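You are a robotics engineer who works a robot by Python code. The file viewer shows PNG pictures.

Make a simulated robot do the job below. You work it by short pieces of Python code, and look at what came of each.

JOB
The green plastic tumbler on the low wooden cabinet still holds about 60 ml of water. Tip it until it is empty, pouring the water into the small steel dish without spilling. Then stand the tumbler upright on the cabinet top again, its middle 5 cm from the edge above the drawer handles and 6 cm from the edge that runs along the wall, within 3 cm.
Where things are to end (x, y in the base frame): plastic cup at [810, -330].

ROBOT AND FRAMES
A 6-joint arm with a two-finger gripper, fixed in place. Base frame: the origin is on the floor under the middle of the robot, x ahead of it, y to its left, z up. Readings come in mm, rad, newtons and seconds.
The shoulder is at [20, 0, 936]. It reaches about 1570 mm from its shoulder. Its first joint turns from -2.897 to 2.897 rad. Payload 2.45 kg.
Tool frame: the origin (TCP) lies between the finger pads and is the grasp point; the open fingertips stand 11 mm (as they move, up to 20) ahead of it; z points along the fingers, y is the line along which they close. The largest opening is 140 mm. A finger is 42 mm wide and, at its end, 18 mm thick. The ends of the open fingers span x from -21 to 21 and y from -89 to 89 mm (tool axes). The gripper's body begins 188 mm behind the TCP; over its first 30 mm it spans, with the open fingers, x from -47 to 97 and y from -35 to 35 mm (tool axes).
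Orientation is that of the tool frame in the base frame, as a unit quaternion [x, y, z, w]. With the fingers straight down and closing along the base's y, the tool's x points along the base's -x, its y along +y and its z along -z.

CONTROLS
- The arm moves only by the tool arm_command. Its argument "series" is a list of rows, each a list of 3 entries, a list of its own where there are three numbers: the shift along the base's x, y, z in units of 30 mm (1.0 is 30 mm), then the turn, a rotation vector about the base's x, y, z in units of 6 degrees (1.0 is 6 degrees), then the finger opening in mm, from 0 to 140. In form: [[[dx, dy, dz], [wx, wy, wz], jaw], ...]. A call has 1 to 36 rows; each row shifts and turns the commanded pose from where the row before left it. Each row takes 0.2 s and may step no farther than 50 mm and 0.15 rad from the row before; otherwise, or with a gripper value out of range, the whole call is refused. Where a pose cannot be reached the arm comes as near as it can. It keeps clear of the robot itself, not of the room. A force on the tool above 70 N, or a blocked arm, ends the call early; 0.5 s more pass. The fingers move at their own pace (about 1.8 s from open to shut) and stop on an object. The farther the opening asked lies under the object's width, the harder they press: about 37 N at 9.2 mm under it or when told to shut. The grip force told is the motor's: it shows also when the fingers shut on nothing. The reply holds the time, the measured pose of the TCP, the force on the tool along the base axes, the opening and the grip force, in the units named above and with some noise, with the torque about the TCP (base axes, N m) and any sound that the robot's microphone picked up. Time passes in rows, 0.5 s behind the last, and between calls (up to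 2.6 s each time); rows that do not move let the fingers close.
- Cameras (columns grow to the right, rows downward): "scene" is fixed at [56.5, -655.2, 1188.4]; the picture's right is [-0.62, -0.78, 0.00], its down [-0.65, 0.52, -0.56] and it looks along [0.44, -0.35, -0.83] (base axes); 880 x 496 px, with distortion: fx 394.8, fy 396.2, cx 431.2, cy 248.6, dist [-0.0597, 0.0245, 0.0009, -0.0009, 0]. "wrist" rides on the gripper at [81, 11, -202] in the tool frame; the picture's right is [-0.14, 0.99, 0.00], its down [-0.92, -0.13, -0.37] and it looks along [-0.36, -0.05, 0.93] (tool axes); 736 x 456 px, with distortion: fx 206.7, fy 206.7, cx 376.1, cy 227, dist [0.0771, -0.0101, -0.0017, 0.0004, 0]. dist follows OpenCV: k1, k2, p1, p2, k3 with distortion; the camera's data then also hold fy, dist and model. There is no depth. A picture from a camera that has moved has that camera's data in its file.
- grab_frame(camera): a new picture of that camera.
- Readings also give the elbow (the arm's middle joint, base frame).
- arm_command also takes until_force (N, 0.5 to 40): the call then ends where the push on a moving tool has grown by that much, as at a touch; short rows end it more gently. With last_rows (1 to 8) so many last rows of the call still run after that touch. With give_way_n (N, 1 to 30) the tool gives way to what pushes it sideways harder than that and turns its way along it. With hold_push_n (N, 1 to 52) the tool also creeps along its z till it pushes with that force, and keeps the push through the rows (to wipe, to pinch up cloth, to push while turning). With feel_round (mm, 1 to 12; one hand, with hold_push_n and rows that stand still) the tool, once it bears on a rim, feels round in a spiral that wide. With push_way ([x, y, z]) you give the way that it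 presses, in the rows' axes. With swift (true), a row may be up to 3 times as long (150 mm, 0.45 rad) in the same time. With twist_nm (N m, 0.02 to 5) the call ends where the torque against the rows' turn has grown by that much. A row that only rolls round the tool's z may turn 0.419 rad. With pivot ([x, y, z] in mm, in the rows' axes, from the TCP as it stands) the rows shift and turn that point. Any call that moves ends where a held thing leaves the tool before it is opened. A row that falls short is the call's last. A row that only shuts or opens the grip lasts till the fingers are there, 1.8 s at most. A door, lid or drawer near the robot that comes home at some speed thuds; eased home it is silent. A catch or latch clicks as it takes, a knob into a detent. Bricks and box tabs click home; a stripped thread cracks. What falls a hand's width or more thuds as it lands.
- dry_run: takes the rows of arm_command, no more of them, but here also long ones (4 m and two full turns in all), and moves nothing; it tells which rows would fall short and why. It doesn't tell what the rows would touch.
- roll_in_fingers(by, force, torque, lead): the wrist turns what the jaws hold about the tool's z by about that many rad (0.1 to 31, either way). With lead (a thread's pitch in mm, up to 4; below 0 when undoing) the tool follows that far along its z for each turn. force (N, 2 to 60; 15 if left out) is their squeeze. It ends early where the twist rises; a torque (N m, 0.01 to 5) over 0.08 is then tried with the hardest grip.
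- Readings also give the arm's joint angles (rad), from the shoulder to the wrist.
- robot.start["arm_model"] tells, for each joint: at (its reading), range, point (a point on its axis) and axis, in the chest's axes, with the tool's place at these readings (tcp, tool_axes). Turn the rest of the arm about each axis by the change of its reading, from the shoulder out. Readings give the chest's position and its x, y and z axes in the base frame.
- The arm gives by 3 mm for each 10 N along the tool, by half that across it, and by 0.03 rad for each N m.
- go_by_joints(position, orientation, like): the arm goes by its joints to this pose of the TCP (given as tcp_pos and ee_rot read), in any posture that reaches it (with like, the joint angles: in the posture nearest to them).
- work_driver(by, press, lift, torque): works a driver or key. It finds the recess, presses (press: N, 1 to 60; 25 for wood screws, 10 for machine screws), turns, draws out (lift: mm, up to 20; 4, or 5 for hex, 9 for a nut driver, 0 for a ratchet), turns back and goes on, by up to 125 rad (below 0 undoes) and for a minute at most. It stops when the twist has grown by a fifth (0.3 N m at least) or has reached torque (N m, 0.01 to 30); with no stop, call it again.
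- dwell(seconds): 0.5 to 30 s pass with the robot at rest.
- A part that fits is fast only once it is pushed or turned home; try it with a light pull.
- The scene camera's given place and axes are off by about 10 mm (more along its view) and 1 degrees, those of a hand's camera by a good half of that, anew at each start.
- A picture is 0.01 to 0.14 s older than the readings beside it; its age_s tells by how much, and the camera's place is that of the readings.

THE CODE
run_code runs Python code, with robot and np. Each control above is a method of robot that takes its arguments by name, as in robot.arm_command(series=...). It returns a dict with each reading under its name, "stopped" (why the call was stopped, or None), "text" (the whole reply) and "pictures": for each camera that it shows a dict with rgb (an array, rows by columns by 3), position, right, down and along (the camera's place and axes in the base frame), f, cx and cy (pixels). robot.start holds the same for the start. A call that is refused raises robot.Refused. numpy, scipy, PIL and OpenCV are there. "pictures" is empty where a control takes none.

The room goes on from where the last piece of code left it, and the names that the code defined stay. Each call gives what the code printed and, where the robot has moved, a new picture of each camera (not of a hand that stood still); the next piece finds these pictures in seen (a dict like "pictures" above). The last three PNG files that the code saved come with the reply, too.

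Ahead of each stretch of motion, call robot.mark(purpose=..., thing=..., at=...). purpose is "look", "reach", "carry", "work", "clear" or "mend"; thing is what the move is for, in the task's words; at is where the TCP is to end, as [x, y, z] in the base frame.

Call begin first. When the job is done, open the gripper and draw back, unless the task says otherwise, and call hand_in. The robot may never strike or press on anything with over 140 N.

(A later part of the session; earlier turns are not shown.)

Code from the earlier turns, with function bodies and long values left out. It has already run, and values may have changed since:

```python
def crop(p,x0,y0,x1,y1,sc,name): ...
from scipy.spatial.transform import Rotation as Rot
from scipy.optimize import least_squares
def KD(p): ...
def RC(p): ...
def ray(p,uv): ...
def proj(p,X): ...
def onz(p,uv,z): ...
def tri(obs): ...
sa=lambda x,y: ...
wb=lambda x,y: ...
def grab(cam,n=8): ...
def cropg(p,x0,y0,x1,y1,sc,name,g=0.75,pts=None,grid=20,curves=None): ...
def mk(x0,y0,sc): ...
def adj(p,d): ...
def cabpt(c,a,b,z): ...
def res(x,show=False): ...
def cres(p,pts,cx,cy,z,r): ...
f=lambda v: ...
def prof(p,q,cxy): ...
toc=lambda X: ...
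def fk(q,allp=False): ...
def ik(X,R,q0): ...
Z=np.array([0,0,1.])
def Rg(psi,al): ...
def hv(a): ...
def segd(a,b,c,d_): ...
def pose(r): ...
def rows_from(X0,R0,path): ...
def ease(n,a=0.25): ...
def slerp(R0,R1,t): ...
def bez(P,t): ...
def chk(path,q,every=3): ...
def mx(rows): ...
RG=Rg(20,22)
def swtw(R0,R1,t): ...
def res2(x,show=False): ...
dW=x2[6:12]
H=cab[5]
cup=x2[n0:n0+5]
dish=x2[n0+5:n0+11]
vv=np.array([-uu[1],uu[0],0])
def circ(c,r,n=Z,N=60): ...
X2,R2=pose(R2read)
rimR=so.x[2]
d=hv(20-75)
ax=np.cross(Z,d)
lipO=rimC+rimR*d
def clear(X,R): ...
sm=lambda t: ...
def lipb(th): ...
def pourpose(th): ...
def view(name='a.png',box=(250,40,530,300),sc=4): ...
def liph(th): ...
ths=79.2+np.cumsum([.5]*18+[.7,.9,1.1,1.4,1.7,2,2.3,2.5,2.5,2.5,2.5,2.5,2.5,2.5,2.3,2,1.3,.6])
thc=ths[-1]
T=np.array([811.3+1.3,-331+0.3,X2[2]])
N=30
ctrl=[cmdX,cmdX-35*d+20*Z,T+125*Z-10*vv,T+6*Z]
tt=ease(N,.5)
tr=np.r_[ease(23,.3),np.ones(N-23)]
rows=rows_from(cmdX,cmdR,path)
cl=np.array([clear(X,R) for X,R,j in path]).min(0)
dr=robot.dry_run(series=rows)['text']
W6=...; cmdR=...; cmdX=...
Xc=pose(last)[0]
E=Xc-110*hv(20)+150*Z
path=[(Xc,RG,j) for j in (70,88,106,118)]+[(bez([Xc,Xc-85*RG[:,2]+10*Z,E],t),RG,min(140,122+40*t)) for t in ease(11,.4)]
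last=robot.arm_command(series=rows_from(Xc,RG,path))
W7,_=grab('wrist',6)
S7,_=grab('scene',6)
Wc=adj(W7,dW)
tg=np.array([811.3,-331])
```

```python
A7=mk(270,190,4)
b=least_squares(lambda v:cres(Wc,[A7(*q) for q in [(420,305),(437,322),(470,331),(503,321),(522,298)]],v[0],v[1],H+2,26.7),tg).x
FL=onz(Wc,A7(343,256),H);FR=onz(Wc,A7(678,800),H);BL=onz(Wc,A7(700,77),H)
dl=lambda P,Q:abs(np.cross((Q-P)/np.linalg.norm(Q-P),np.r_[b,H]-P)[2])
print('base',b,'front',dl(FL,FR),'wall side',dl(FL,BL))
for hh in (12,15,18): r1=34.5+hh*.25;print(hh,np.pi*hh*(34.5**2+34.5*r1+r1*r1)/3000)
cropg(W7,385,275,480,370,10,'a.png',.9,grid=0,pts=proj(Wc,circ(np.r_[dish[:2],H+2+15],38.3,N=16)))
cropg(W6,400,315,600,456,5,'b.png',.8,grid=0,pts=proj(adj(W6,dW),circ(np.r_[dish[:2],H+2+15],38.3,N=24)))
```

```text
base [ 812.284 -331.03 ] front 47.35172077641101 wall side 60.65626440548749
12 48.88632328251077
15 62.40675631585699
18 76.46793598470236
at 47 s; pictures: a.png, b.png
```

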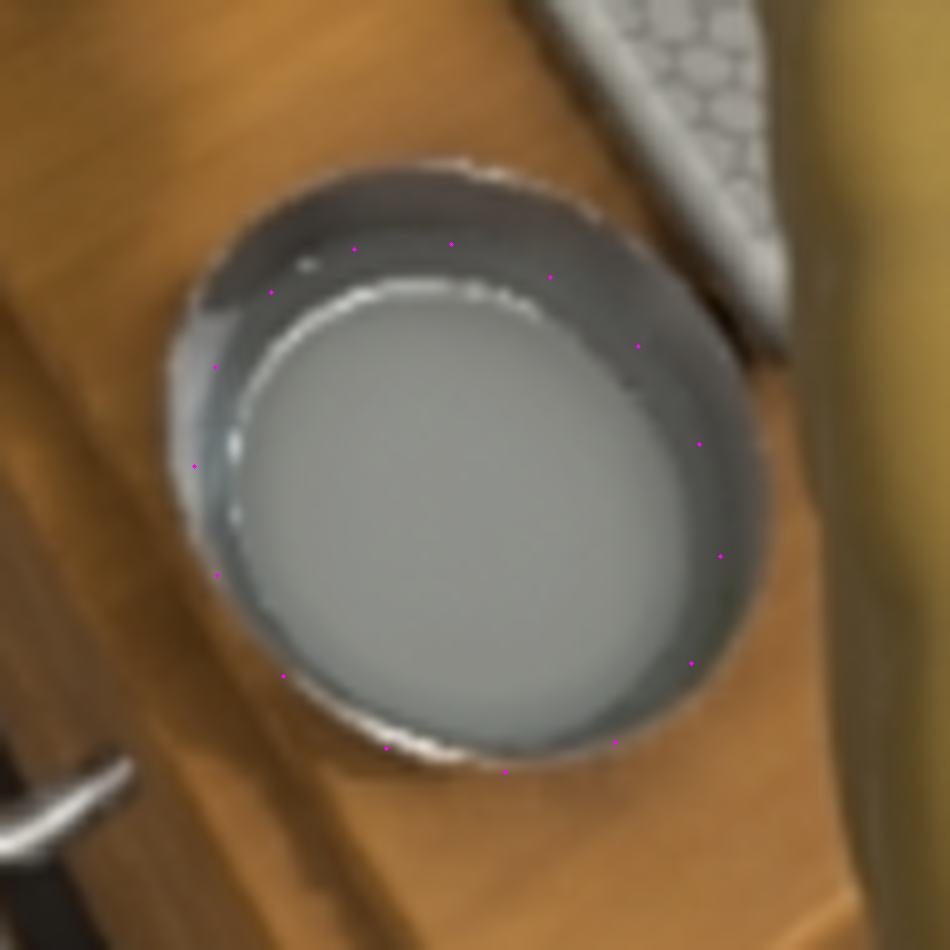

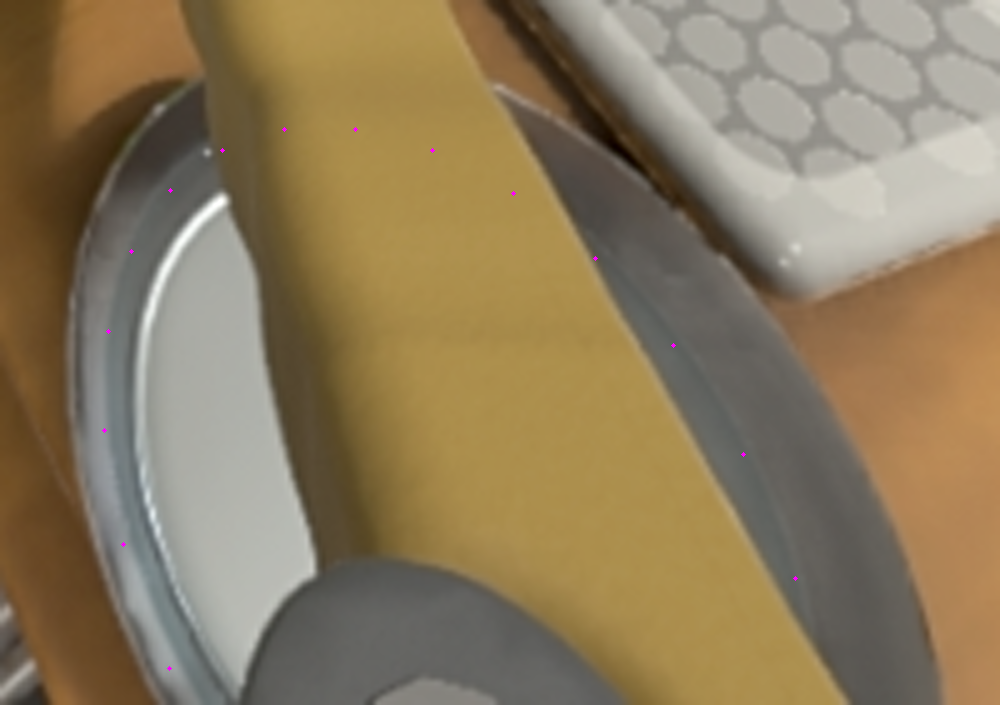

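Request:
hand_in()

```text
Handed in.
```

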